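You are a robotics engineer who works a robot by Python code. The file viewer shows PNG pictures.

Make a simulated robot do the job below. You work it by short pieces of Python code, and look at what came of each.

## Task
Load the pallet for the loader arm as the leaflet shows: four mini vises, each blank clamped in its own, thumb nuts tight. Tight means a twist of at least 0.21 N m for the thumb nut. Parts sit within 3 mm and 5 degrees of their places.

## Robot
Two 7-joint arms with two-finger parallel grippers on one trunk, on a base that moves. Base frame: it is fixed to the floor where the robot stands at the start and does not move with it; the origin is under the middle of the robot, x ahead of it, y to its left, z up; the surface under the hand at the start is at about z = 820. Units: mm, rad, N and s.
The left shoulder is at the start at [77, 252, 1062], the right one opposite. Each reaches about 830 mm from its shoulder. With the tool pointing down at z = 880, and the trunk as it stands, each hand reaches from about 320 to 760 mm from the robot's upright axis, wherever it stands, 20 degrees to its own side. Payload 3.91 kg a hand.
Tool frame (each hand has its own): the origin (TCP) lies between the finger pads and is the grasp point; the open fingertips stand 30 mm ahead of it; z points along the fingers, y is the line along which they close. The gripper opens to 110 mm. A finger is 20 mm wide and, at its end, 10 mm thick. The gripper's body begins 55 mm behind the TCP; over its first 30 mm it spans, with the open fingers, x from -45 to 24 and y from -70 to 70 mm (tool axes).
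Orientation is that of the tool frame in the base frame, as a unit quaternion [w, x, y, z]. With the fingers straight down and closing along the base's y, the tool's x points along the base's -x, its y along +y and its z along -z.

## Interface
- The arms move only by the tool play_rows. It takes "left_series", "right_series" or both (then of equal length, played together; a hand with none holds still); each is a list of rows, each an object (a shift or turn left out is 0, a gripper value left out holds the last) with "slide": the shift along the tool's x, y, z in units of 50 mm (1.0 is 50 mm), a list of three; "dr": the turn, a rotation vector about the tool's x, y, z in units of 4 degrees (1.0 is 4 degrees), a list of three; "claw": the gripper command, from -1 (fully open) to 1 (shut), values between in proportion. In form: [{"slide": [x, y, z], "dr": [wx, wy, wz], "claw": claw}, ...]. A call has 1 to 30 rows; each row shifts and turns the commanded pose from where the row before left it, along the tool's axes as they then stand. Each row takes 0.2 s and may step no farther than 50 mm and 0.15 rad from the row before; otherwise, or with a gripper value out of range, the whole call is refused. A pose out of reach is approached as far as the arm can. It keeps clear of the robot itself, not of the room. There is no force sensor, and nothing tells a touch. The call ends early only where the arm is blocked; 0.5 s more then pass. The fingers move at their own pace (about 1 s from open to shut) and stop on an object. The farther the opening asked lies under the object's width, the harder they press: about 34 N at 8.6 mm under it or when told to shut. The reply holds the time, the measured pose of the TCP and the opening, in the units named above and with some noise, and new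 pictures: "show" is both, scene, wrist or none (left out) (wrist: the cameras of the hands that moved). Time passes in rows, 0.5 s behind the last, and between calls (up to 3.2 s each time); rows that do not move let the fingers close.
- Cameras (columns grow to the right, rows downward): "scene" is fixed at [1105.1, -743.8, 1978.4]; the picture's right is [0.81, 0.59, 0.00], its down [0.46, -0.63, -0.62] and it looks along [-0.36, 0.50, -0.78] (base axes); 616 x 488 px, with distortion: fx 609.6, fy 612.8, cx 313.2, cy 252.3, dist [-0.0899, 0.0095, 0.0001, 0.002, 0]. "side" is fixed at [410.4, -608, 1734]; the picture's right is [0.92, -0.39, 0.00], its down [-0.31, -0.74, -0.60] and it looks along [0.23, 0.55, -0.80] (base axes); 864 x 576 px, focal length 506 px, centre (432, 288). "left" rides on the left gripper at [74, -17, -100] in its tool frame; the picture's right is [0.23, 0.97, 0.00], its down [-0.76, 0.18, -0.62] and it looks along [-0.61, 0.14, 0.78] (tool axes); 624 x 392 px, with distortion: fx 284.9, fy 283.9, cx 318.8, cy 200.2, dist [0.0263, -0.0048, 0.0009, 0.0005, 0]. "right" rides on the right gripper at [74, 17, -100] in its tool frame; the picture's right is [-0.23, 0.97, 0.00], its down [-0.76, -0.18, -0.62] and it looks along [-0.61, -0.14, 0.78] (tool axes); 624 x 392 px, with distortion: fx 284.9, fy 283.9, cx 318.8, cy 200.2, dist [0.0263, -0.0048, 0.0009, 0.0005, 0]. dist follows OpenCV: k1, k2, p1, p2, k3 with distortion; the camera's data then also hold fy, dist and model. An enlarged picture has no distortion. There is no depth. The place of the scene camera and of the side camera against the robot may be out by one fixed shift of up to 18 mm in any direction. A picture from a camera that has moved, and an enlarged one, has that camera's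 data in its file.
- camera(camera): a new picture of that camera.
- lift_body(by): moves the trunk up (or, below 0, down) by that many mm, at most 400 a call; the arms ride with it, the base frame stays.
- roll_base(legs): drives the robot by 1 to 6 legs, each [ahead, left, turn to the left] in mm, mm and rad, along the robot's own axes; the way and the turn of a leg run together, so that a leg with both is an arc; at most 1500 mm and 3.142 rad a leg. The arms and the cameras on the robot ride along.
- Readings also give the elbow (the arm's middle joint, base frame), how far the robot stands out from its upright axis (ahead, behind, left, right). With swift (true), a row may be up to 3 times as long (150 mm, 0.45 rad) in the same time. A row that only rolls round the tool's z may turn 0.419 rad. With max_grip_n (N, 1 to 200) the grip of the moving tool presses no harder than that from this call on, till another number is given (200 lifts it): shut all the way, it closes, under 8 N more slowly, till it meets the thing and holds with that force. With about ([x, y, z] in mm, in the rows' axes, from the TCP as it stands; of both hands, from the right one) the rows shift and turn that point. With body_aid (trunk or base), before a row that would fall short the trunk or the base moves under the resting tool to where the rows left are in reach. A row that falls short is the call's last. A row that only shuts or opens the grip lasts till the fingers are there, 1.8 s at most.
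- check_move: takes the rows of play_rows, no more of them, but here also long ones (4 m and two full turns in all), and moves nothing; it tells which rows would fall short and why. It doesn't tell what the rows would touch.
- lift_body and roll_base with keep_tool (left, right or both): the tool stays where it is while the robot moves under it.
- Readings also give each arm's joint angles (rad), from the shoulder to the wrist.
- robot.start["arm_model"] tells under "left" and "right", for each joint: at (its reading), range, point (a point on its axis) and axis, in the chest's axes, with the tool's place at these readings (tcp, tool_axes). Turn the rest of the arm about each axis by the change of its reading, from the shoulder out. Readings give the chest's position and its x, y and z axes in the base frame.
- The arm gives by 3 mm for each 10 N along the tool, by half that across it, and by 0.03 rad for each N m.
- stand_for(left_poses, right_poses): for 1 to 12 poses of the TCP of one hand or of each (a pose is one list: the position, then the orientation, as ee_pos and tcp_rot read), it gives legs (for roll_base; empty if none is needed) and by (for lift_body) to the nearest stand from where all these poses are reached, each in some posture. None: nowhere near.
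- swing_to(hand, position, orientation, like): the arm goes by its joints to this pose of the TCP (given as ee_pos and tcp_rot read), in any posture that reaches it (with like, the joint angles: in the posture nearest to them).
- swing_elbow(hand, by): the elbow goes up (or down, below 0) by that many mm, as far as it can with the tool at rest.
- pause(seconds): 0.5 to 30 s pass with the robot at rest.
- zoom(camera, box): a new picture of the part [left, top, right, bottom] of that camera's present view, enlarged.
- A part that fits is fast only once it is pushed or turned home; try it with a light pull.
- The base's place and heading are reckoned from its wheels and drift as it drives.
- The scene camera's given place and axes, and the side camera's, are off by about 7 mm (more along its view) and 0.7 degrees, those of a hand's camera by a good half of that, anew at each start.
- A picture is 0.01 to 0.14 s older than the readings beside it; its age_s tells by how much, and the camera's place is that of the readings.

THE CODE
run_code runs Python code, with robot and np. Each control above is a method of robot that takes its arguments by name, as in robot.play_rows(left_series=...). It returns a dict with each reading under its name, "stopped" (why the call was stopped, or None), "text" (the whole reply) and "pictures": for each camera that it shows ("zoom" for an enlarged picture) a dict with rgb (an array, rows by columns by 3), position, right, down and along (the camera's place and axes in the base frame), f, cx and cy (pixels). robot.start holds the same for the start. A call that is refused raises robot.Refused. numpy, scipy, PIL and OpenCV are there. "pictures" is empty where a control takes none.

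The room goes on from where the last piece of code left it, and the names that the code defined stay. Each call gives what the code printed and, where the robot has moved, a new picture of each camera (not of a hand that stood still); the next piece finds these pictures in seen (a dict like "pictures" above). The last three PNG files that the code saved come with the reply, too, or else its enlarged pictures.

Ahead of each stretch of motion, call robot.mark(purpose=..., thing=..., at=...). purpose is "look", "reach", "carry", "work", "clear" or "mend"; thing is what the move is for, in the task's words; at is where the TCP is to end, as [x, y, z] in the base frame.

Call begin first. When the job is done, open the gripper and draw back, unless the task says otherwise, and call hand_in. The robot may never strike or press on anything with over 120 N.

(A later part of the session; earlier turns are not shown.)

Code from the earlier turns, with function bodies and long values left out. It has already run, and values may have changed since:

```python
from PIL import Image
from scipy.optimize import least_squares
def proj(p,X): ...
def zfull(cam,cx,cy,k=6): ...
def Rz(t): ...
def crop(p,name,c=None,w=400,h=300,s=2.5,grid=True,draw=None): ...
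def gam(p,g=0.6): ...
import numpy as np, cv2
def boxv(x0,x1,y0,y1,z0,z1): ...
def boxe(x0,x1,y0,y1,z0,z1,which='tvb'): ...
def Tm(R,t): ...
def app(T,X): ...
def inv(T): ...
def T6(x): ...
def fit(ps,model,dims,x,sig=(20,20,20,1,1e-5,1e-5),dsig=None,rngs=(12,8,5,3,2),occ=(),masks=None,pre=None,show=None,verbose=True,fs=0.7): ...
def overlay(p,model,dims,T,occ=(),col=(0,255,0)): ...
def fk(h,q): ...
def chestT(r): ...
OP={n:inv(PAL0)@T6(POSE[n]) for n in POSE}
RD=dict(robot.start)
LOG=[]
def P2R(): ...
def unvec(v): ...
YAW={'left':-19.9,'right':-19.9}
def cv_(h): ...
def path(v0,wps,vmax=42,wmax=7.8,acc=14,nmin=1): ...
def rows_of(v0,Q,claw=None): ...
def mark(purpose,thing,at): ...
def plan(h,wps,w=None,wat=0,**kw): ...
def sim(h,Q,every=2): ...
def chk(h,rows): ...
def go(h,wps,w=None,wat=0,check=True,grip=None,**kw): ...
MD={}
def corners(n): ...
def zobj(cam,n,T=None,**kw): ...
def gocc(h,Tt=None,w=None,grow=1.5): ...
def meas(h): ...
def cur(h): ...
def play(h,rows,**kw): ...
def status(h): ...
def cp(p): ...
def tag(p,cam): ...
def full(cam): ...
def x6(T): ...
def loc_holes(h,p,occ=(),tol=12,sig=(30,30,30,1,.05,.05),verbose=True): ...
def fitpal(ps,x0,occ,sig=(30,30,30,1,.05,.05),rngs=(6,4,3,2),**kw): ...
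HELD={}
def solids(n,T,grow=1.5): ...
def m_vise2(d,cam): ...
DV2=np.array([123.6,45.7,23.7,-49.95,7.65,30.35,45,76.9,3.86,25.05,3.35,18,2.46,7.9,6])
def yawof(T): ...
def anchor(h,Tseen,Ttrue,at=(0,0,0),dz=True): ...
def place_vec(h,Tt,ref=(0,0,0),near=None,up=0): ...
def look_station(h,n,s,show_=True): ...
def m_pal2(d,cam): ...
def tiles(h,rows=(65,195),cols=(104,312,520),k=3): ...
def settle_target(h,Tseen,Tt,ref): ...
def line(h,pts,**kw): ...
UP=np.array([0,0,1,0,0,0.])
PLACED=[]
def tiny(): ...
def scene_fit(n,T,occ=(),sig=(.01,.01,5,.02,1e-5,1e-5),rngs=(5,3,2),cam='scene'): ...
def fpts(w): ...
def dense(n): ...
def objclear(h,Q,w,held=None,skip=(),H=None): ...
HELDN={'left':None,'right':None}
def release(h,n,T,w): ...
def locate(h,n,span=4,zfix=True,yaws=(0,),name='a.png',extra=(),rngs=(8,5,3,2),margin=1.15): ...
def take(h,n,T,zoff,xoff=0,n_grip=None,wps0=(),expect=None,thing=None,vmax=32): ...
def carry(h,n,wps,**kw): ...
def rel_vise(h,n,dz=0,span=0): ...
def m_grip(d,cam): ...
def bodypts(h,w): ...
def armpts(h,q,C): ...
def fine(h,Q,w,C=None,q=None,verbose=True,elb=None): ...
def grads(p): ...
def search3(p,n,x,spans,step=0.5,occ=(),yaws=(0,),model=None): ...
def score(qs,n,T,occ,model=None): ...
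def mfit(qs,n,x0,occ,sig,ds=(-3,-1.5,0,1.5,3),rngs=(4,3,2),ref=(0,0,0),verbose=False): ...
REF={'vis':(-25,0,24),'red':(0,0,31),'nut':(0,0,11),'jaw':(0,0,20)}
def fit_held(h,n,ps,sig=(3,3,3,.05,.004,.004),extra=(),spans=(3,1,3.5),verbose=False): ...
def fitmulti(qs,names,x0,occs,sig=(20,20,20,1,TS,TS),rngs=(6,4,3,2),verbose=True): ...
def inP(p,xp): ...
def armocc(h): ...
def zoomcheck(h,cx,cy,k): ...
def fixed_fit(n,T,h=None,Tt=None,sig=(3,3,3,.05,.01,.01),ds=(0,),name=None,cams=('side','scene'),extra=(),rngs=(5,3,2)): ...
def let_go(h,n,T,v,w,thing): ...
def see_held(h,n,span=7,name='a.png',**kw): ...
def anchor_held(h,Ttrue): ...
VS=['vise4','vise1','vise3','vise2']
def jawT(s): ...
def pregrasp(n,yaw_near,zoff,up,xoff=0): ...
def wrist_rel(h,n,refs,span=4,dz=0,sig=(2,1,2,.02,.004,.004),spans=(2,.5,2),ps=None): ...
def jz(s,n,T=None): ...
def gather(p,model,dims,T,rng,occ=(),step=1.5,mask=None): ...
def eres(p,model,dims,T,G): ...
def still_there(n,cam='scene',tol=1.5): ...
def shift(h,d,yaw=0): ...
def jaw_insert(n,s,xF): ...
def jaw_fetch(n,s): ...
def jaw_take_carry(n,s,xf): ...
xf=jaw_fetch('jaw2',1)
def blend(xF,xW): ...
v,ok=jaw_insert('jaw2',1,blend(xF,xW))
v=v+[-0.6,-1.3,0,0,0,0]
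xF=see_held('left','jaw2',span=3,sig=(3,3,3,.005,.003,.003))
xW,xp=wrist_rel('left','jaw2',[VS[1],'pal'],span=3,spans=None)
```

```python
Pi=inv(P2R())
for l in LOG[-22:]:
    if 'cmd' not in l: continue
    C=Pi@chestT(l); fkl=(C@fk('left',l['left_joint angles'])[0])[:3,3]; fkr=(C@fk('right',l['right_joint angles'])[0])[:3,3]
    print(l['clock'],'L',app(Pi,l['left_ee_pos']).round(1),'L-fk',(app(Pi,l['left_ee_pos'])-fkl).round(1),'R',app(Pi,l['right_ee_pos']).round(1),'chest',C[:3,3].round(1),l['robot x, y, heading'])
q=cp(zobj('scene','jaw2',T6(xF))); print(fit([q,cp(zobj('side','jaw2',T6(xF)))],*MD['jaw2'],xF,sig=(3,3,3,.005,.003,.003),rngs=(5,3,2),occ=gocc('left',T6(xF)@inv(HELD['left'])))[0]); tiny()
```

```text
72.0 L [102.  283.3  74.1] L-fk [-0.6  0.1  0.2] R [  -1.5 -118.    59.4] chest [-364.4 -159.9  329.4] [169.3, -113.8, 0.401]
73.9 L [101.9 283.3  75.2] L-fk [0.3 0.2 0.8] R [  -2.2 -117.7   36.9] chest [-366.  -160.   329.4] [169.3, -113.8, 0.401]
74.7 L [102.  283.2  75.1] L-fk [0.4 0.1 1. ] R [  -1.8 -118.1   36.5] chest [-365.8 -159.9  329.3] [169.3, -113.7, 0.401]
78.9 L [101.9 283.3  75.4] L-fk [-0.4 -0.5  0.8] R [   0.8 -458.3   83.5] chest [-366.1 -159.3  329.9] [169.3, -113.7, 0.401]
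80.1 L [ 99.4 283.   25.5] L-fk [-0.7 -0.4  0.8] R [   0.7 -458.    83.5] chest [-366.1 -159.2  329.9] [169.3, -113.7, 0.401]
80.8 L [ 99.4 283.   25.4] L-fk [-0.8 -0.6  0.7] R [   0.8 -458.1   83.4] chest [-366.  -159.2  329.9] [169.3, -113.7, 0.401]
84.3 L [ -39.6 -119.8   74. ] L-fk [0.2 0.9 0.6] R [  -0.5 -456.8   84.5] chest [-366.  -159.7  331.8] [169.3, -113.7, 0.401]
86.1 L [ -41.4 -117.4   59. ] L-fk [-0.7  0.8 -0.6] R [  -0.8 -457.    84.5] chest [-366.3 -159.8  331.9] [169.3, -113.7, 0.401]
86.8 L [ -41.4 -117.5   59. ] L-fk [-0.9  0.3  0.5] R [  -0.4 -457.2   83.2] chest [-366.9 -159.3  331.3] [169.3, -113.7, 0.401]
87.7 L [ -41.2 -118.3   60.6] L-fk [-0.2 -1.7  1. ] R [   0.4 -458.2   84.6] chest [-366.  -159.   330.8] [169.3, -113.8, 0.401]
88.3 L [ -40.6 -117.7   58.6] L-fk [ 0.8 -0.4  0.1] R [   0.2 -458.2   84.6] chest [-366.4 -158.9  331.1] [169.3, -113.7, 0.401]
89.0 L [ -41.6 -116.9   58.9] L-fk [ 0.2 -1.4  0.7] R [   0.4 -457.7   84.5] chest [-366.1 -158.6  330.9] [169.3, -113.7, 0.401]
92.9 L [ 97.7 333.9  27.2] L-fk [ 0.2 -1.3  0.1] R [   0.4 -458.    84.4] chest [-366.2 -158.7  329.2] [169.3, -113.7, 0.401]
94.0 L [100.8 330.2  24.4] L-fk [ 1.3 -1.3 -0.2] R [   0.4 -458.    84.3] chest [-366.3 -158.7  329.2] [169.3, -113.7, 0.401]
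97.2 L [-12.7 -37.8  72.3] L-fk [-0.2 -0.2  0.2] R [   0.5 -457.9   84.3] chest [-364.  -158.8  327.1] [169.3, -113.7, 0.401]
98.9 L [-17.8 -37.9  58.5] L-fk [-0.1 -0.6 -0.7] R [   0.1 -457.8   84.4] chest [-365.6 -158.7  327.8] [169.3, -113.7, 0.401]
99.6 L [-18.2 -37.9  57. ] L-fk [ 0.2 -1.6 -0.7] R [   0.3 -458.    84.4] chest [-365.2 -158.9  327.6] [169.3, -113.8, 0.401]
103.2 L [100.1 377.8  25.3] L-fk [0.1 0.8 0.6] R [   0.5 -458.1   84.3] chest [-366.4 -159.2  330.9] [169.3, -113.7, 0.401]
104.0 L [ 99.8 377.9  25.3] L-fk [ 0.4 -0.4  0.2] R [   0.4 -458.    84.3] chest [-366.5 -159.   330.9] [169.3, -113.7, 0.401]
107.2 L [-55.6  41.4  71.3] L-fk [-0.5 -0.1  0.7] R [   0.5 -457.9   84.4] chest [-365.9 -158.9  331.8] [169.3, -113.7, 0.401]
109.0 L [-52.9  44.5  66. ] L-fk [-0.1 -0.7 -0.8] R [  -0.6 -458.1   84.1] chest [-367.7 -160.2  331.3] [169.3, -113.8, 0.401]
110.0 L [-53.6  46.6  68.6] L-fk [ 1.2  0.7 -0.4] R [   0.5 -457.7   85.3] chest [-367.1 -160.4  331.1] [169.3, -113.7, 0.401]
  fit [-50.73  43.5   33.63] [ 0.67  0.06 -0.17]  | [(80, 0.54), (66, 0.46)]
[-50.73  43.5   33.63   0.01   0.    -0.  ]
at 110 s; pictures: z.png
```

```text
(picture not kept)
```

```python
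def quick(h,n,T,refs,dz=0):
    xF=fixed_fit(n,T,h,T@inv(HELD[h]),sig=(3,3,3,.005,.003,.003),ds=(-1.5,0,1.5)); return xF
def predicted(h,Tprev,rprev):
    "part's pose, from its last measured pose and the change of the readings"
    T=Tprev.copy(); T[:3,3]+=meas(h)[:3,3]-rprev; return T
Tj=T6(blend(xF,xW)); r0=meas('left')[:3,3]
c=cv_('left'); d=np.array([0.9,-2.0,-2.2,-0.2,0,0])
line('left',[c+d*0.6,c+d]); print('reading moved',meas('left')[:3,3]-r0)
xF=quick('left','jaw2',predicted('left',Tj,r0),None)
xW,xp=wrist_rel('left','jaw2',[VS[1],'pal'],span=4,spans=None); print('target',x6(jawT(1))[:3]); tiny()
```

```text
left cmd [-49.27  36.18  63.59  90.3    0.     0.  ] meas-cmd [-2.93  7.3   2.08 -0.08 -0.25 -0.04] grip 15.1 
   q [ 2.13  0.81 -1.97  2.29 -1.7   1.29 -0.15] elbow [-129.  331.  342.] ('finger', 152, 'wrist', 480) chest z 1172.2 t 110.8
reading moved [ 1.44 -3.07 -2.9 ]
  fixed jaw2 [-49.51  41.1   30.86] [ 0.31  0.05 -0.13] score 85 119
  held jaw2 [-1.7   0.03 33.35] yaw 0.22 tilt [ 0.16 -0.23] score 66 81
  wrist jaw2 [-49.17  41.29  31.58] [ 0.26  0.17 -0.27] shift [ 0.02 -3.19 -1.36] [ 0.26 -0.01  0.04]
target [-49.49  41.03  23.7 ]
at 111 s; pictures: scene, side, z.png
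```

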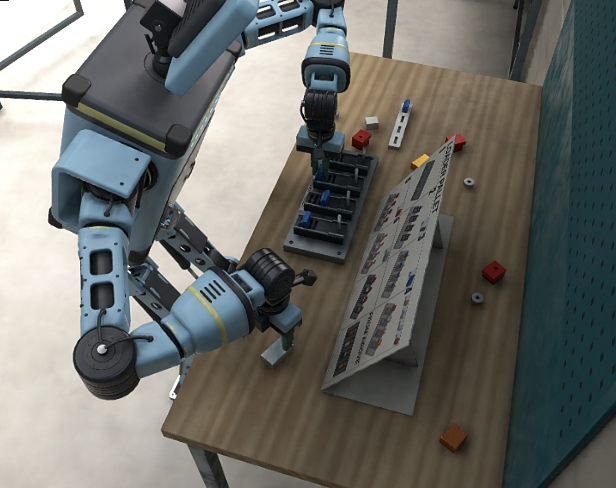

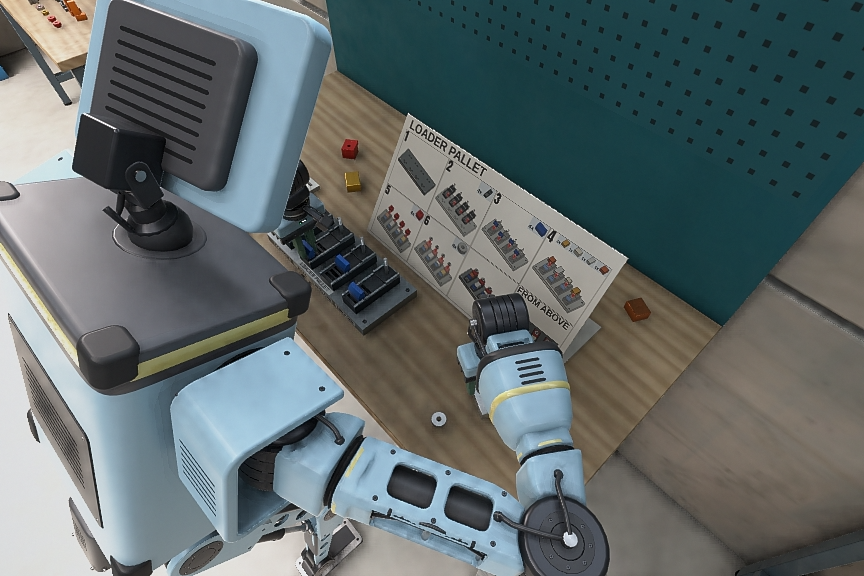

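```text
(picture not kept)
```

```python
c=cv_('left'); v=c-UP*6.7
line('left',[c-UP*z for z in (1.5,3,5,7,9,10)])
x,sc=jz(1,'jaw2'); print('  seat',x[:3]-jawT(1)[:3,3],round(sc[0]),sc[1])
xW,xp=wrist_rel('left','jaw2',[VS[1],'pal'],dz=-5,span=4,spans=None); tiny()
```

```text
left cmd [-49.27  36.18  53.59  90.3    0.     0.  ] meas-cmd [-3.66  6.18  5.18  0.01 -0.35 -0.1 ] grip 15.1 
   q [ 2.14  0.81 -1.99  2.29 -1.71  1.26 -0.14] elbow [-124.  328.  343.] ('finger', 148, 'wrist', 479) chest z 1169.8 t 112.2
  seat [-0.07 -0.68  0.78] 69 97
  held jaw2 [-1.41 -0.03 33.05] yaw 0.24 tilt [ 0.15 -0.25] score 65 81
  wrist jaw2 [-49.18  40.36  25.55] [ 0.35  0.14 -0.29] shift [ 0.05 -2.6  -5.05] [0.18 0.   0.04]
at 112 s; pictures: scene, left, side, z.png
```

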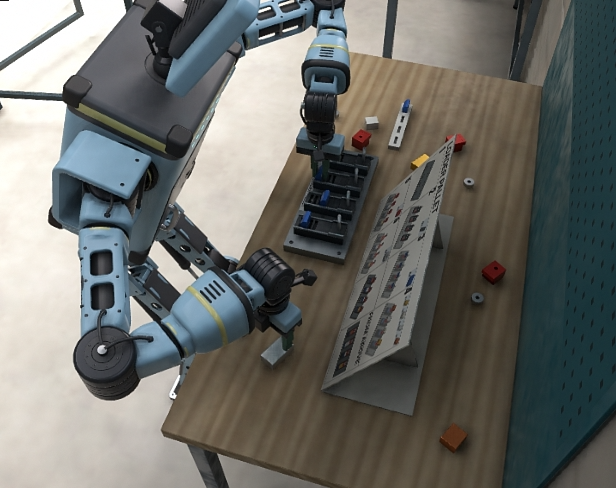

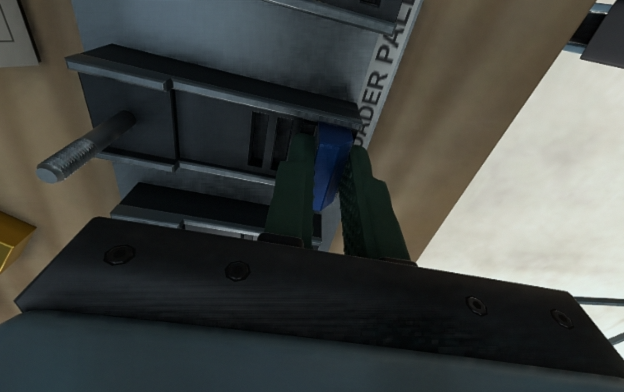

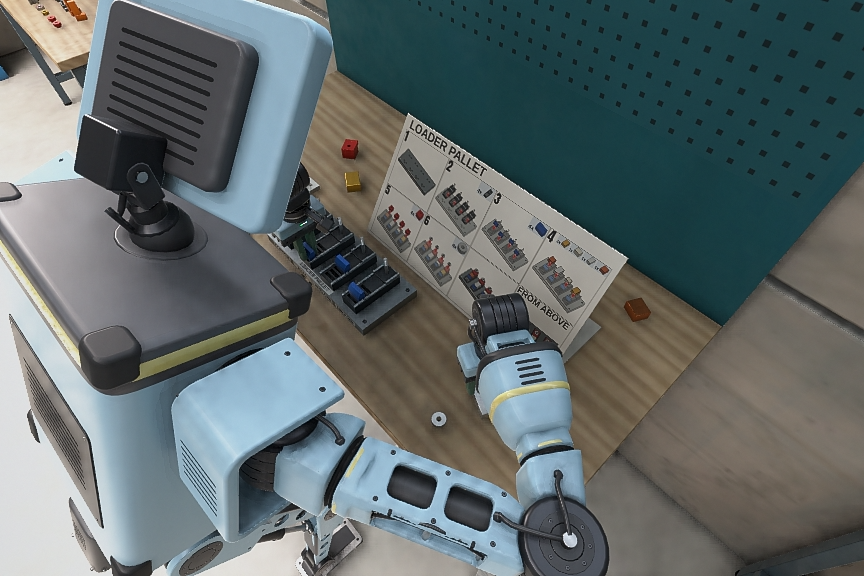

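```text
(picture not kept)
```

```python
let_go('left','jaw2',jawT(1),v,27,'blue jaw')
shift('left',[0,1.5,0])
xf=jaw_fetch('jaw3',0)
_sh=shift
def jaw_take_carry(n,s,xf):
    Tk=OP[n]; shift('left',Tk[:3,3]-xf[:3]); g=pregrasp(n,90,32.7,0); g[3]=cv_('left')[3]
    c=cv_('left'); d=c-g
    if abs(d[0])<1.2 and abs(d[1])<3 and abs(d[2])<1.2: g=c; play('left',[{'claw':1.0}])
    else: play('left',rows_of(c,path(c,[g],vmax=25,acc=11))+[{'claw':1.0}])
    print('grip',RD['left_grip_width']); assert abs(RD['left_grip_width']-15.2)<1
    HELD['left']=inv(cur('left'))@Tk; HELD['left'][1,3]=-0.2; HELDN['left']=n
    v=place_vec('left',jawT(s)); v[3]=90.3; mark('carry','blue jaw',v)
    wps=[g+UP*22,g+[-15,-12,55,0,0,0],[min(-5,v[0]+15),195,104,90],v+UP*27,v+UP*13]
    Q,rows=plan('left',wps); objclear('left',Q,16,held=n); go('left',wps)
    xF=see_held('left',n,span=5,sig=(3,3,3,.005,.003,.003))
    xW,xp=wrist_rel('left',n,[VS[s],'pal'],span=5); print('target',x6(jawT(s))[:3],np.degrees(x6(jawT(s))[3]))
    return xF,xW
xF,xW=jaw_take_carry('jaw3',0,xf)
```

```text
released jaw2 27.2
  there? jaw3 [0.   0.04] 145 171
 gaps [(8.9, 'jaw3'), (9.3, 'jaw2'), (15.6, 'vise1'), (34.7, 'vise4')] leaflet 147
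left cmd [105.09 422.54  22.83  90.25   0.     0.  ] meas-cmd [-2.38  3.46  2.44 -0.11  0.    0.  ] grip 36.3 
   q [ 2.    1.04 -1.98  1.07 -1.36  1.23 -1.63] elbow [-189.  377.  309.] ('cam', 276, 'body', 334) chest z 1172.3 t 116.5
  fit [102.32 424.88  -9.43] [ 0.43 -0.04  0.15]  | [(170, 0.51)]
  locate jaw3 z fixed [-2.81  2.62  0.  ] 0.55  z free [-2.77  2.35  0.43]
  in tool [-2.36  2.76 32.27]
grip 15.1
 gaps [(4.6, 'vise4'), (29.7, 'pal'), (41.8, 'vise1'), (46.6, 'jaw2')] leaflet 149
left cmd [-25.66 123.68  69.4   90.3    0.     0.  ] meas-cmd [-6.69  7.59  2.07 -0.15  0.    0.  ] grip 15.1 
   q [ 2.2   1.06 -2.01  2.23 -1.65  1.3  -0.47] elbow [-193.  379.  345.] ('finger', 159, 'wrist', 462) chest z 1170.9 t 119.9
  fixed jaw3 [-28.19 125.84  38.69] [ 1.08 -0.01 -0.04] score 102 137
  held jaw3 [ 0.33  0.06 32.03] yaw 0.22 tilt [0.02 0.02] score 70 87
  wrist jaw3 [-27.82 126.22  38.54] [ 0.17 -0.07  0.  ] shift [ 2.85 -2.63 -1.36] [0.35 0.09 0.02]
target [-25.46 123.68  23.7 ] -0.06043643501337384
at 120 s; pictures: scene, left, side, b.png, a.png
```

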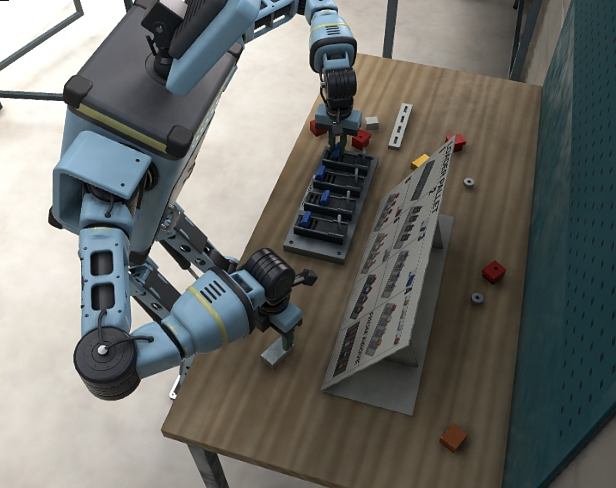

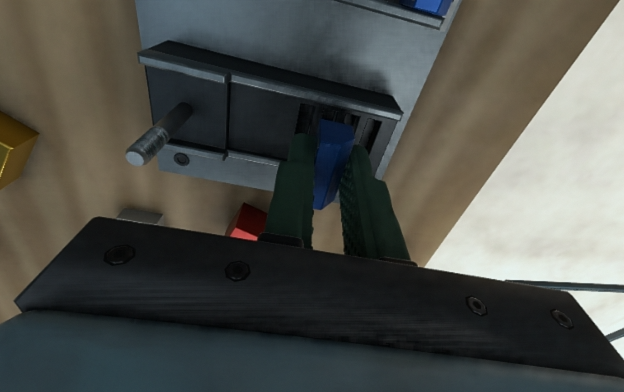

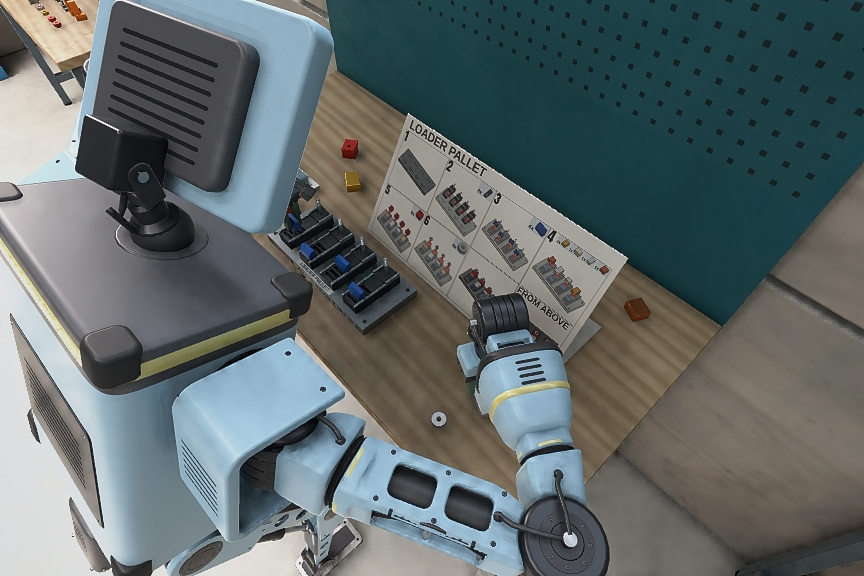

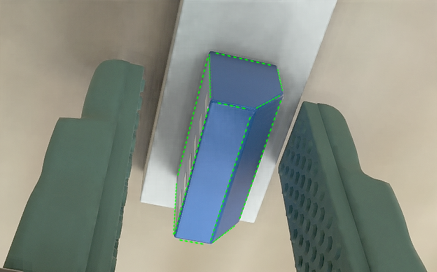

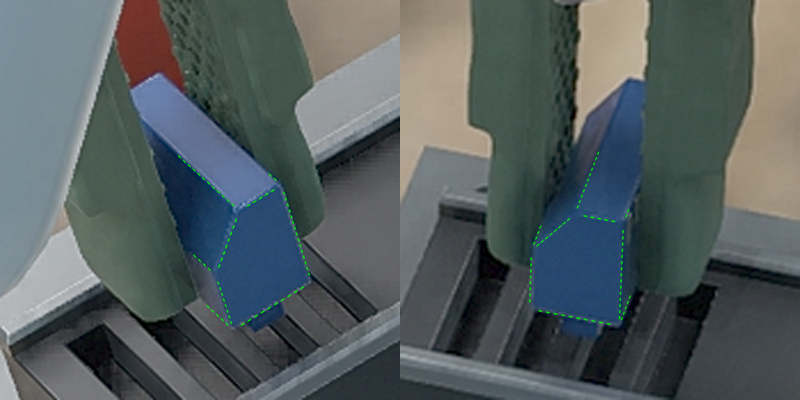

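```python
def nudge(h,Tnow,Tt,up,ref=(0,0,0),gain=1.0,yaw=True):
    "move so that the part, now truly at Tnow, comes to up mm over Tt"
    c=cv_(h); dy=np.degrees(yawof(Tt)-yawof(Tnow)) if yaw else 0; dy=(dy+90)%180-90
    if abs(dy)<0.25: dy=0
    Tb=cur(h)@HELD[h]; shift(h,app(Tnow,ref)-app(Tb,ref)); c=cv_(h); HELD[h]=inv(cur(h))@Tnow
    t=c.copy(); t[3]+=dy; d=app(Tt,ref)+[0,0,up]-app(unvec(t)@HELD[h],ref); d[:2]*=gain; t[:3]+=d
    n=int(np.clip(np.ceil(np.linalg.norm(t-c)/3.2),2,6)); r0=meas(h)[:3,3]
    lat=np.array([1,1,0,1,0,0]); pts=[c+(t-c)*(lat*min(1,(i+1)/(n-0.7))+(1-lat)*(i+1)/n) for i in range(n)]
    line(h,pts); return predicted(h,Tm(Rz(np.radians(dy))@Tnow[:3,:3],Tnow[:3,3]),r0)
def jaw_in(n,s,x):
    Tn=T6(np.r_[x[:4],0,0])
    for k in range(3):
        Tp=nudge('left',Tn,jawT(s),7.6 if k==0 else 7.2,gain=1 if k==0 else .8)
        xF=quick('left',n,Tp,None); xW,xp=wrist_rel('left',n,[VS[s],'pal'],span=4,spans=None); x=blend(xF,xW); Tn=T6(np.r_[x[:4],0,0]); e=x[:3]-jawT(s)[:3,3]; print('  error',e)
        if abs(e[0])<0.55 and abs(e[1])<0.8: break
    else: raise Exception('not centred')
    c=cv_('left'); v=c-UP*(e[2]-0.5); 
    line('left',[c-UP*z-np.r_[e[:2]*.6,0,0,0,0] for z in np.array((1.5,3,5,7,9,10))*(e[2]+2.8)/10])
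    x,sc=jz(s,n); print('  seat',x[:3]-jawT(s)[:3,3],round(sc[0]),sc[1])
    xW,xp=wrist_rel('left',n,[VS[s],'pal'],dz=-5,span=4,spans=None)
    return v-np.r_[e[:2]*.6,0,0,0,0],abs(xW[2]-25.3)<1.5
v,ok=jaw_in('jaw3',0,blend(xF,xW)); print(ok); tiny()
```

```text
left cmd [-25.4  124.01  63.33  90.3    0.     0.  ] meas-cmd [-4.22  5.1  -0.66  0.01  0.    0.  ] grip 15.1 
   q [ 2.18  1.05 -2.01  2.21 -1.67  1.29 -0.46] elbow [-185.  379.  343.] ('finger', 152, 'wrist', 459) chest z 1170.9 t 120.9
  fixed jaw3 [-25.44 123.5   30.76] [ 0.21 -0.   -0.01] score 109 140
  held jaw3 [ 0.48 -0.04 31.6 ] yaw -0.11 tilt [0.03 0.  ] score 62 86
  wrist jaw3 [-25.16 123.69  31.04] [-0.11 -0.07 -0.01] shift [0.46 0.03 0.48] [0.31 0.09 0.01]
  error [ 0.09 -0.19  7.06]
left cmd [-25.45 124.12  53.46  90.3    0.     0.  ] meas-cmd [-4.29  2.59  4.41 -0.09 -0.09 -0.07] grip 15.1 
   q [ 2.16  1.04 -2.01  2.21 -1.69  1.28 -0.46] elbow [-187.  377.  338.] ('finger', 150, 'wrist', 460) chest z 1171.1 t 122.2
  seat [-0.1  -0.71  0.66] 90 115
  held jaw3 [ 0.25  0.01 31.62] yaw -0.49 tilt [-0.    0.02] score 62 85
  wrist jaw3 [-25.39 123.27  24.55] [-0.53 -0.08  0.  ] shift [ 0.66  0.8  -2.89] [0.34 0.08 0.01]
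True
at 122 s; pictures: scene, left, side, z.png
```

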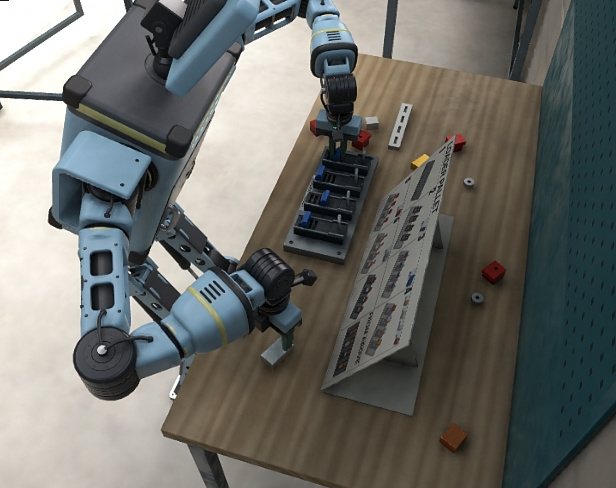

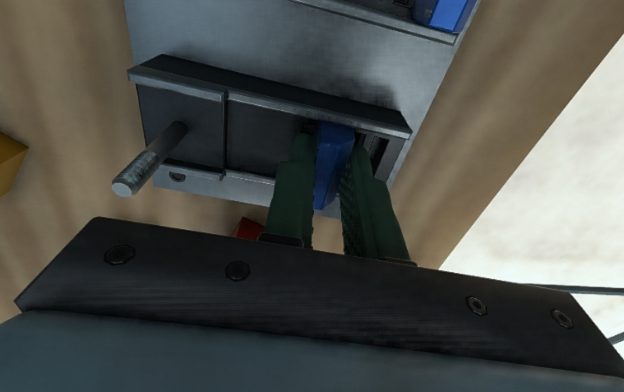

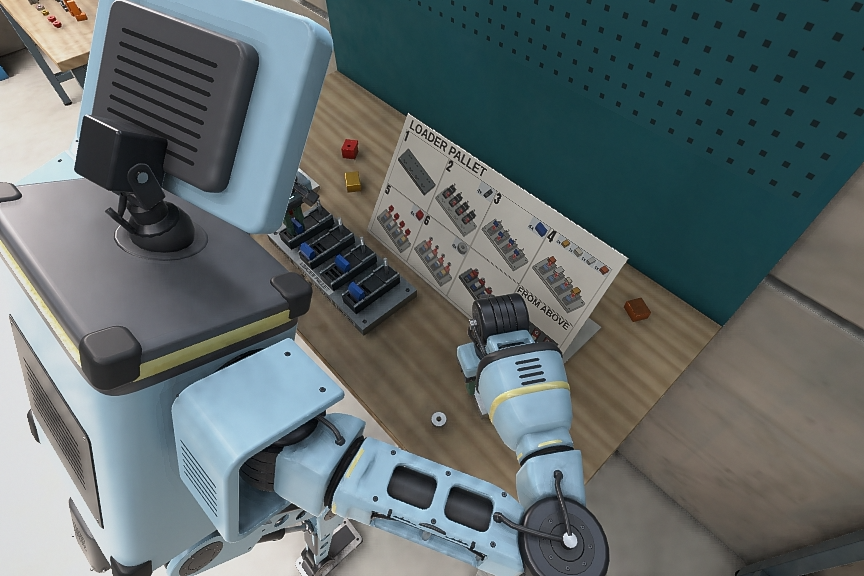

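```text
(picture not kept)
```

```python
let_go('left','jaw3',jawT(0),v,27,'blue jaw')
def reach(h,n,yaw,zoff,via,w,thing,up=45,wat=.3,span=6,extra=(),xoff=0):
    if not (still_there(n) or still_there(n,'side')): print('  NOT SEEN at its place by the fixed cameras')
    g=pregrasp(n,yaw,zoff,0,xoff); mark('reach',thing,g); wps=list(via)+[g+UP*up]
    Q,rows=plan(h,wps); objclear(h,Q,max(w,RD[h+'_grip_width'])); sim(h,Q); go(h,wps,w=w,wat=wat)
    x,xf=locate(h,n,span=span,name='b.png',margin=1.4,extra=extra); return x,xf
v=cv_('left')
x,xf=reach('left','white',115,36.5,[v+UP*30,[v[0]+6,v[1]+50,102,94]],56,'nylon blank')
for s,n in enumerate(['jaw3','jaw2','jaw1','jaw0']):
    fixed_fit(n,jawT(s),sig=(3,3,3,.003,.003,.003),rngs=(3,2,2)); print('      off',x6(jawT(s))[:3])
```

```text
released jaw3 27.4
  there? white [ 0.12 -0.72] 132 171
 gaps [(12.9, 'vise4'), (20.0, 'jaw3'), (24.2, 'red2'), (28.5, 'white')] leaflet 134
 sim: leaflet ('finger', 143) wall ('cam', 395) max err 0.0 end q [ 2.18  1.3  -2.02  1.74 -1.57  1.3  -0.76] elbow [-264.  413.  331.]
left cmd [ 21.73 331.17  58.93 115.07   0.     0.  ] meas-cmd [-2.57  5.   -1.76 -0.25  0.01 -0.16] grip 56.3 
   q [ 2.2   1.31 -2.05  1.75 -1.56  1.29 -0.77] elbow [-268.  413.  332.] ('cam', 232, 'cam', 399) chest z 1169.2 t 125.1
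  fit [ 19.13 330.73 -20.89] [-63.75   0.09  -0.  ]  | [(161, 0.65)]
  locate white z fixed [-3.08  0.07  0.  ] 1.88  z free [-2.6  -0.44  1.68]
  fixed jaw3 [-25.42 122.98  24.47] [-0.07 -0.02  0.01] score 249 307
      off [-25.46 123.68  23.7 ]
  fixed jaw2 [-49.32  40.62  24.6 ] [ 0.   -0.01 -0.04] score 252 307
      off [-49.49  41.03  23.7 ]
  fixed jaw1 [-13.94 -41.71  24.56] [ 0.05 -0.    0.  ] score 234 307
      off [-13.53 -41.09  23.7 ]
  fixed jaw0 [ -38.39 -122.21   24.32] [ 0.24 -0.02 -0.02] score 232 310
      off [ -38.09 -122.59   23.7 ]
at 125 s; pictures: scene, left, side, b.png
```

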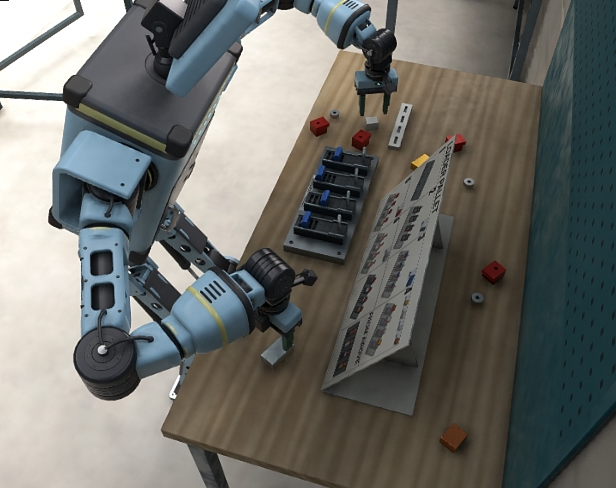

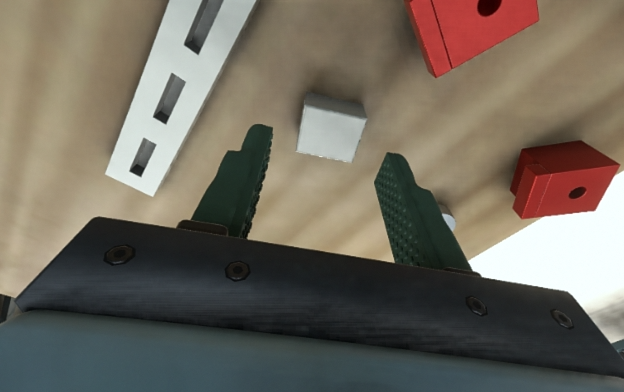

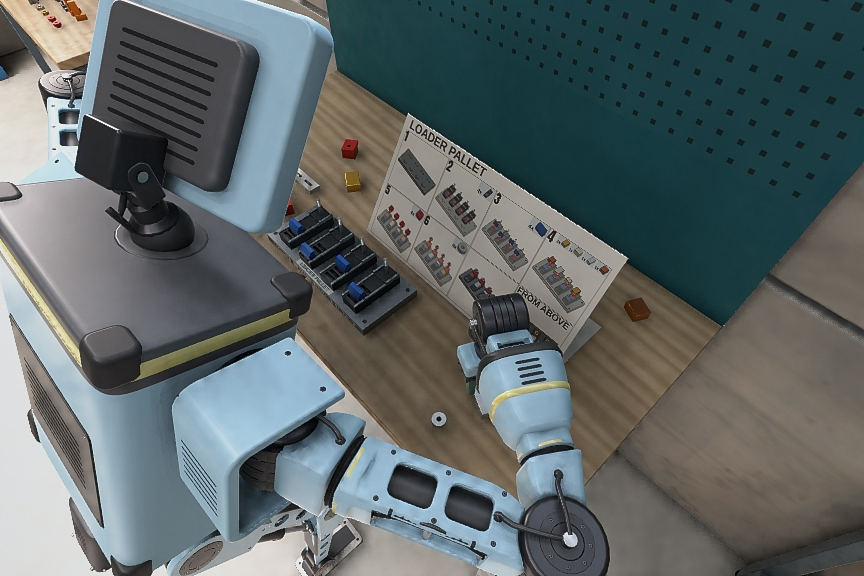

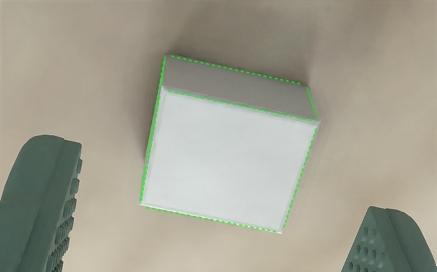

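```python
BL={'copper':0,'alu':1,'white':2,'brass':3}
JAW=['jaw3','jaw2','jaw1','jaw0']
def blankT(n):
    s=BL[n]; return OP[VS[s]]@Tm(np.eye(3),[24.2-MD[n][1][0]/2,0,DV2[2]])
def take2(h,n,xf,zoff,expect,usez=0.5,xoff=0,grip_n=None):
    Tk=OP[n]; d=Tk[:3,3]-xf[:3]; d[2]*=usez; shift(h,d); Tn=Tm(Rz(xf[3]),Tk[:3,3]); OP[n]=Tn
    c=cv_(h); g=pregrasp(n,c[3],zoff,0,xoff); wps=[g+UP*min(20,(c[2]-g[2])/2),g]
    Q,rows=plan(h,wps,vmax=25,acc=11); objclear(h,Q,RD[h+'_grip_width']); assert chk(h,rows)
    play(h,rows+[{'slide':[0,0,0]},{'claw':1.0}],**({} if grip_n is None else {'max_grip_n':grip_n})); YAW[h]=g[3]; status(h)
    HELD[h]=inv(cur(h))@Tn; HELD[h][1,3]=0; HELDN[h]=n
    assert abs(RD[h+'_grip_width']-expect)<1.6
    return g
def sym(T,Tt):
    "a blank is the same turned half round"
    return T if np.cos(yawof(T)-yawof(Tt))>0 else T@Tm(Rz(np.pi),[0,0,0])
xf[3]=(xf[3]+yawof(OP['white']))/2+0.003
g=take2('left','white',xf,36.5,35.6)
HELD['left']=HELD['left']@(np.eye(4) if (HELD['left'][0,0]>0) else Tm(Rz(np.pi),[0,0,0]))   # blank's x along the tool's x, for a place at yaw 180
v=place_vec('left',blankT('white'),near=180); print(v); mark('carry','nylon blank',v)
wps=[g+UP*40,[8,250,112,135],[0,120,122,160],[6,-5,118,178],v+[5,0,36,0,0,0],v+[5,0,14,0,0,0]]
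carry('left','white',wps)
REF.update({k:(0,0,23) for k in['whi','bra','alu','cop']})
xF=see_held('left','white',span=5,sig=(3,3,3,.02,.003,.003))
xW,xp=wrist_rel('left','white',[VS[2],'jaw1','pal'],span=5); print('target',x6(blankT('white'))[:3])
```

```text
gaps [(10.0, 'white'), (26.8, 'red2'), (57.9, 'nut2'), (58.4, 'red1')] leaflet 285
left cmd [ 21.73 331.17  13.93 115.83   0.     0.  ] meas-cmd [-6.48  4.18 -0.36 -0.14  0.09 -0.24] grip 34.9 
   q [ 2.11  1.29 -2.07  1.72 -1.6   1.18 -0.74] elbow [-259.  411.  320.] ('cam', 221, 'cam', 402) chest z 1169.2 t 126.7
[ 10.12 -41.11  60.2  179.96   0.     0.  ]
 gaps [(4.9, 'vise3'), (6.2, 'jaw1'), (22.1, 'vise1'), (22.9, 'vise4')] leaflet 99
 sim: leaflet ('cam', 87) wall ('cam', 371) max err 0.0 end q [ 2.14  0.49 -1.92  1.97 -1.55  1.27  1.4 ] elbow [-65. 243. 355.]
left cmd [ 15.12 -41.11  74.2  179.96   0.     0.  ] meas-cmd [-7.46  1.99  0.87  0.07 -0.13 -0.09] grip 34.9 
   q [ 2.17  0.5  -1.94  2.   -1.55  1.25  1.42] elbow [-69. 248. 357.] ('cam', 94, 'cam', 377) chest z 1168.0 t 130.0
  fixed white [ 12.49 -42.37  37.84] [-0.01  0.01 -0.01] score 113 144
  held white [ 1.66 -0.57 33.85] yaw -0.59 tilt [-0.01  0.1 ] score 66 96
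  wrist white [ 14.28 -42.02  40.45] [-0.78 -0.13  0.02] shift [2.34 1.53 0.01] [0.14 0.12 0.08]
target [ 10.12 -41.11  23.7 ]
at 130 s; pictures: scene, left, side, a.png
```

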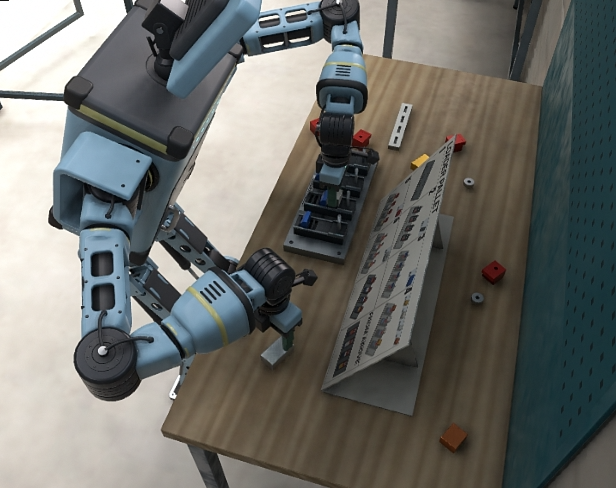

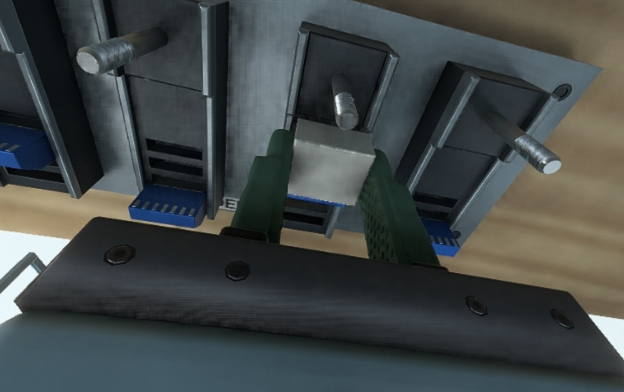

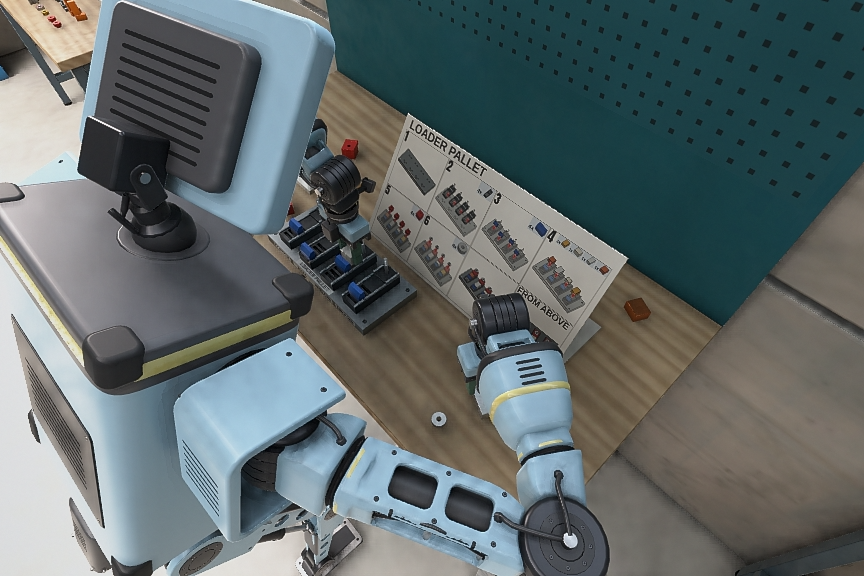

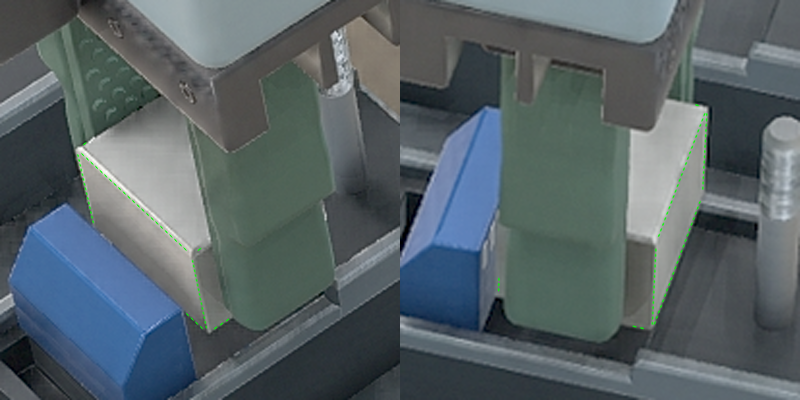

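```python
def m_blank(d,cam):
    L,W,H=d; c=0.3; a=(-L/2+c,L/2-c,-W/2+c,W/2-c,c,H-c); return boxe(*a),[boxv(*a)]
def joint_fit(h,n,x0,xp,dsig=None,sig=(3,3,3,.01,.002,.002),name='a.png',rngs=(5,3,2)):
    T=T6(x0); Tt=inv(T6(xp))@cur(h); occ=gocc(h,Tt,grow=1)+[s for m in PLACED if m!=n and np.linalg.norm(OP[m][:2,3]-x0[:2])<140 for s in solids(m,OP[m],0.3)]
    qs=[cp(zobj(c,n,T)) for c in('side','scene')]; qw=inP(zobj(h,n,T6(xp)@T,margin=1.3,kmax=4.5),xp); ao=armocc(h)
    x=np.array(x0,float); m,d=MD[n]; d=np.array(d,float); d0=d.copy(); xi=x.copy()
    for rng in rngs:
        Gs=[(q,gather(q,m,d,T6(x),rng*k,occ+o),w) for q,k,o,w in[(qs[0],1,ao,1),(qs[1],1,ao,1),(qw,1.6,[],.6)]]; Gs=[g for g in Gs if g[1] is not None and len(g[1]['idx'])>2]
        def f(y):
            r=np.concatenate([eres(q,m,y[6:] if dsig else d,T6(y[:6]),G)*w for q,G,w in Gs]); c=max(.7,rng/4)
            return np.r_[np.sign(r)*c*np.sqrt(np.log1p((r/c)**2))/2,(y[:6]-xi)/np.array(sig),((y[6:]-d0)/np.array(dsig) if dsig else [])]
        y=least_squares(f,np.r_[x,d] if dsig else x,x_scale=np.r_[1,1,1,.02,.02,.02,np.ones(len(d) if dsig else 0)]).x; x=y[:6]
        if dsig: d=y[6:]
    print('  joint',n,x[:3],np.degrees(x[3:]),d if dsig else '',[(len(G['idx']),round(float(np.median(abs(eres(q,m,d,T6(x),G)))),2)) for q,G,w in Gs])
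    if name:
        ts=[]
        for q in qs+[qw]:
            uv=proj(q,app(T6(x),corners(n))); c=(uv.min(0)+uv.max(0))/2; w=int(min(385,max(uv.max(0)-uv.min(0))*1.25+24))
            ts.append(cv2.resize(crop(gam(q),None,c=c,w=w,h=w,s=330/w,grid=False,draw=overlay(q,m,d,T6(x),occ))[0],(330,330)))
        Image.fromarray(np.hstack(ts)).save(name)
    return x,d
for n in BL: MD[n]=(m_blank,np.array(MD[n][1])+[.6,.4,.5])
x,d=joint_fit('left','white',xF,xp,dsig=[1,1,1])
```

```text
joint white [ 12.54 -42.64  37.91] [-0.17 -0.   -0.04] [29.89 36.77 23.47] [(63, 0.25), (86, 0.31), (100, 0.41)]
at 130 s; pictures: a.png
```

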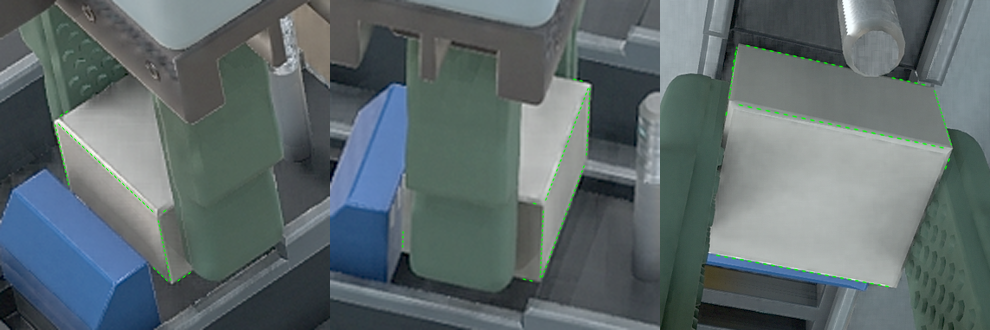

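```python
for n,L in zip(['white','copper','brass','alu'],[29,41,53,65]): MD[n]=(m_blank,np.array([L+.8,36.4,23.5]))
def blankT(n):
    s=BL[n]; return OP[VS[s]]@Tm(np.eye(3),[24.15-(MD[n][1][0]-.8)/2,0,DV2[2]])
def remeasure(h,n,Tp,refs,name='a.png',span=4):
    "joint fit, starting from the predicted true pose"
    Tb=cur(h)@HELD[h]; occ=gocc(h)+solids(n,Tb); x0=np.r_[Tb[:3,3]-Tp[:3,3],0,0,0]
    r=refs[0]; xr=x6(OP[r]); xr[:3]+=x0[:3]; q=cp(tag(zfull(h,312,130,1.3),h)); x0[:3]=(search3(q,r,xr,(span/2,span/2,2),0.5,occ)-x6(OP[r]))[:3]
    xp=fitmulti([cp(p) for p in tiles(h)],refs,x0,occ,sig=(20,20,20,1,.001,.001),rngs=(7,5,3,2),verbose=False)
    T=inv(T6(xp))@Tb; x=x6(T); x[4:]=0; print('  by the hand camera',x[:3],' by the readings',Tp[:3,3])
    return joint_fit(h,n,x,xp,name=name,rngs=(4,3,2))[0],xp
def set_held(h,x,xp): HELD[h]=inv(inv(T6(xp))@cur(h))@T6(x)
def blank_in(h,n,x,xp,tol=(.6,.7)):
    s=BL[n]; Tt=blankT(n); refs=[VS[s],JAW[s],'pal']; set_held(h,x,xp); Tn=T6(x)
    for k in range(3):
        Tp=nudge(h,Tn,Tt@Tm(np.eye(3),[.2,0,0]),5.6 if k==0 else 5.0,gain=1 if k==0 else .8)
        x,xp=remeasure(h,n,Tp,refs); Tn=T6(x); e=x[:3]-Tt[:3,3]; print('  error',e)
        if abs(e[0])<tol[0] and abs(e[1])<tol[1]: break
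    else: raise Exception('not centred')
    c=cv_(h); lat=np.r_[e[:2]*.7,0,0,0,0]; v=c-UP*(e[2]-0.3)-lat; r0=meas(h)[:3,3]
    line(h,[c-UP*z-lat for z in np.array((.2,.45,.7,.9,1))*(e[2]+2.8)])
    x,xp=remeasure(h,n,predicted(h,Tn,r0),refs); e=x[:3]-Tt[:3,3]; print('  seat',e)
    return v,abs(e[2])<1.2,x
v,ok,x=blank_in('left','white',x,xp); print(ok)
```

```text
left cmd [ 10.34 -41.06  65.69 179.96   0.     0.  ] meas-cmd [-4.51  4.84  1.98  0.07 -0.23  0.04] grip 34.9 
   q [ 2.16  0.51 -1.95  2.01 -1.57  1.24  1.42] elbow [-68. 249. 358.] ('cam', 91, 'cam', 380) chest z 1168.0 t 130.9
  by the hand camera [ 10.01 -40.23  29.92]  by the readings [ 10.72 -39.75  30.51]
  joint white [  9.97 -40.11  29.85] [-0.22 -0.   -0.03]  [(39, 0.23), (81, 0.2), (96, 0.51)]
  error [-0.1   1.    6.15]
left cmd [ 10.28 -40.86  65.09 179.96   0.     0.  ] meas-cmd [-3.31  5.72  1.38  0.07 -0.23  0.04] grip 34.9 
   q [ 2.16  0.51 -1.95  2.01 -1.57  1.24  1.42] elbow [-66. 250. 353.] ('cam', 91, 'cam', 380) chest z 1168.0 t 131.3
  by the hand camera [ 10.03 -40.06  28.71]  by the readings [ 11.1  -39.03  28.65]
  joint white [  9.95 -39.91  28.59] [-0.25 -0.   -0.02]  [(37, 0.19), (82, 0.16), (95, 0.52)]
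  error [-0.12  1.2   4.89]
left cmd [ 10.28 -40.82  65.09 179.96   0.     0.  ] meas-cmd [-3.4   3.37  0.88 -0.04  0.09 -0.13] grip 34.9 
   q [ 2.16  0.5  -1.95  2.   -1.57  1.24  1.42] elbow [-67. 244. 355.] ('cam', 90, 'cam', 379) chest z 1168.1 t 131.9
  by the hand camera [ 10.49 -41.45  28.41]  by the readings [  9.86 -42.22  28.09]
  joint white [ 10.5  -41.31  28.39] [-0.2   0.   -0.03]  [(50, 0.13), (77, 0.42), (93, 0.46)]
  error [ 0.44 -0.21  4.69]
left cmd [  9.97 -40.67  57.6  179.96   0.     0.  ] meas-cmd [-4.01  3.34  4.67  0.07  0.09 -0.13] grip 34.9 
   q [ 2.15  0.5  -1.95  2.   -1.58  1.24  1.43] elbow [-64. 244. 351.] ('cam', 89, 'cam', 380) chest z 1168.2 t 132.9
  by the hand camera [ 10.04 -41.46  23.89]  by the readings [  9.59 -41.2   24.69]
  joint white [  9.99 -41.34  23.82] [-0.11  0.01 -0.02]  [(40, 0.1), (55, 0.28), (73, 0.76)]
  seat [-0.08 -0.23  0.12]
True
at 133 s; pictures: scene, left, side, a.png
```

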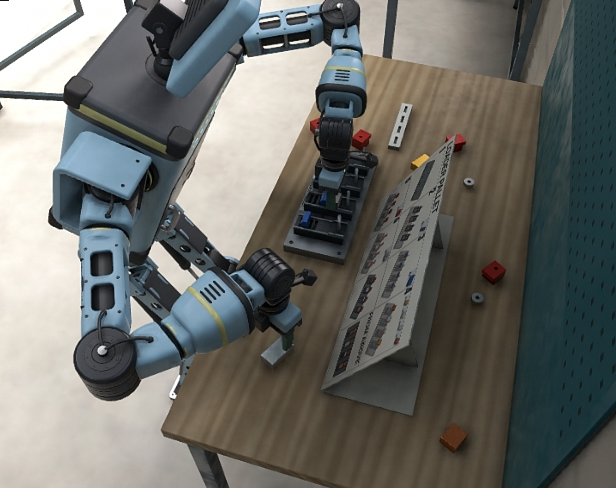

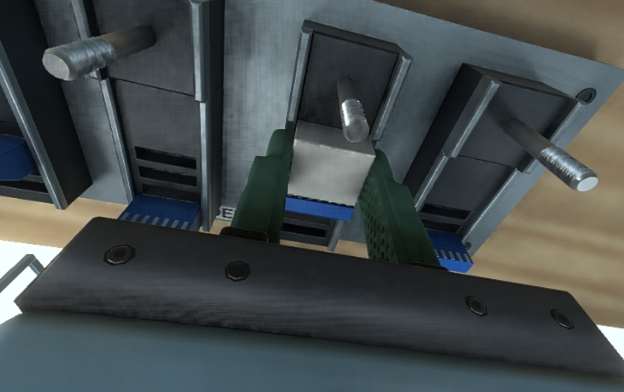

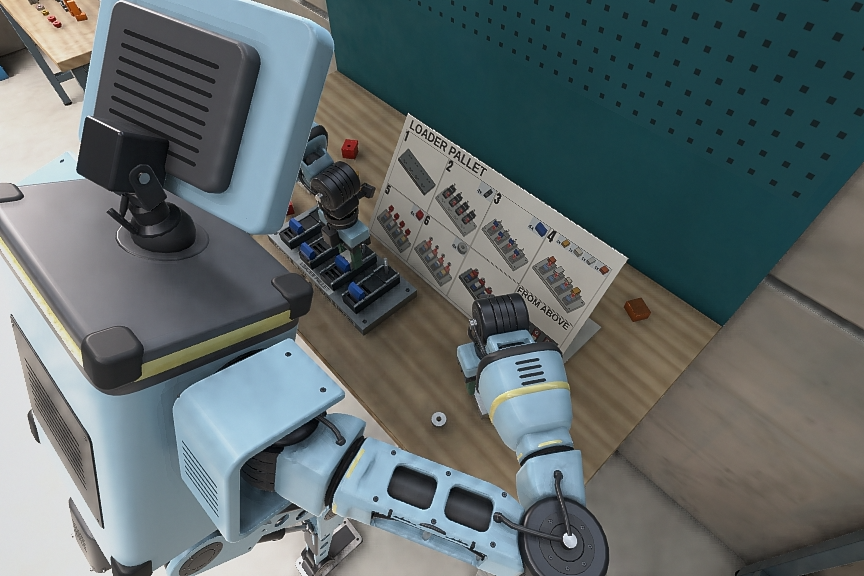

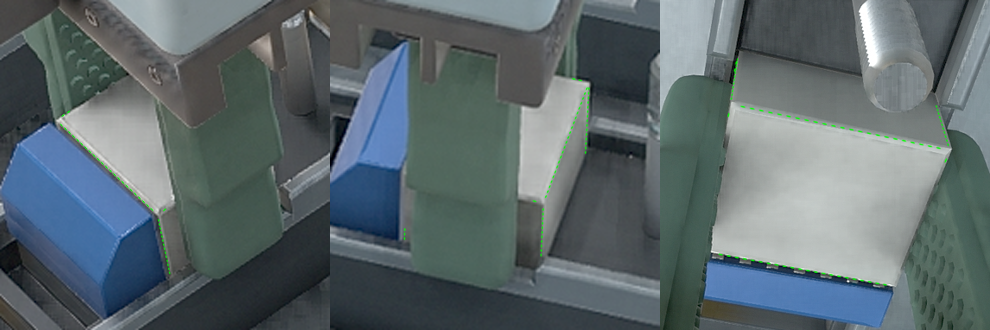

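```python
let_go('left','white',T6(x),v,48,'nylon blank')
v=cv_('left')
x,xf=reach('left','brass',57.7,36.5,[v+UP*35,[8,10,122,172],[30,150,124,135],[140,200,100,80]],56,'brass blank')
```

```text
released white 47.5
  there? brass [ 1.47 -0.95] 62 85
  NOT SEEN at its place by the fixed cameras
 gaps [(8.9, 'white'), (9.0, 'jaw1'), (12.2, 'vise3'), (17.5, 'vise4')] leaflet 109
 sim: leaflet ('cam', 61) wall ('body', 242) max err 0.0 end q [ 2.03  0.67 -1.87  1.15 -1.43  1.33 -1.73] elbow [-92. 292. 319.]
left cmd [194.33 201.37  59.03  57.73   0.     0.  ] meas-cmd [-4.49  4.33  0.14  0.2  -0.36 -0.  ] grip 55.9 
   q [ 2.03  0.68 -1.88  1.16 -1.42  1.32 -1.73] elbow [-96. 297. 320.] ('cam', 67, 'body', 247) chest z 1170.3 t 138.1
  fit [194.83 205.23 -23.55] [-122.03   -0.1    -0.09]  | [(219, 0.3)]
  locate brass z fixed [ 0.5   3.52 -0.  ] 0.24  z free [ 0.49  3.86 -1.08]
at 138 s; pictures: scene, left, side, b.png
```

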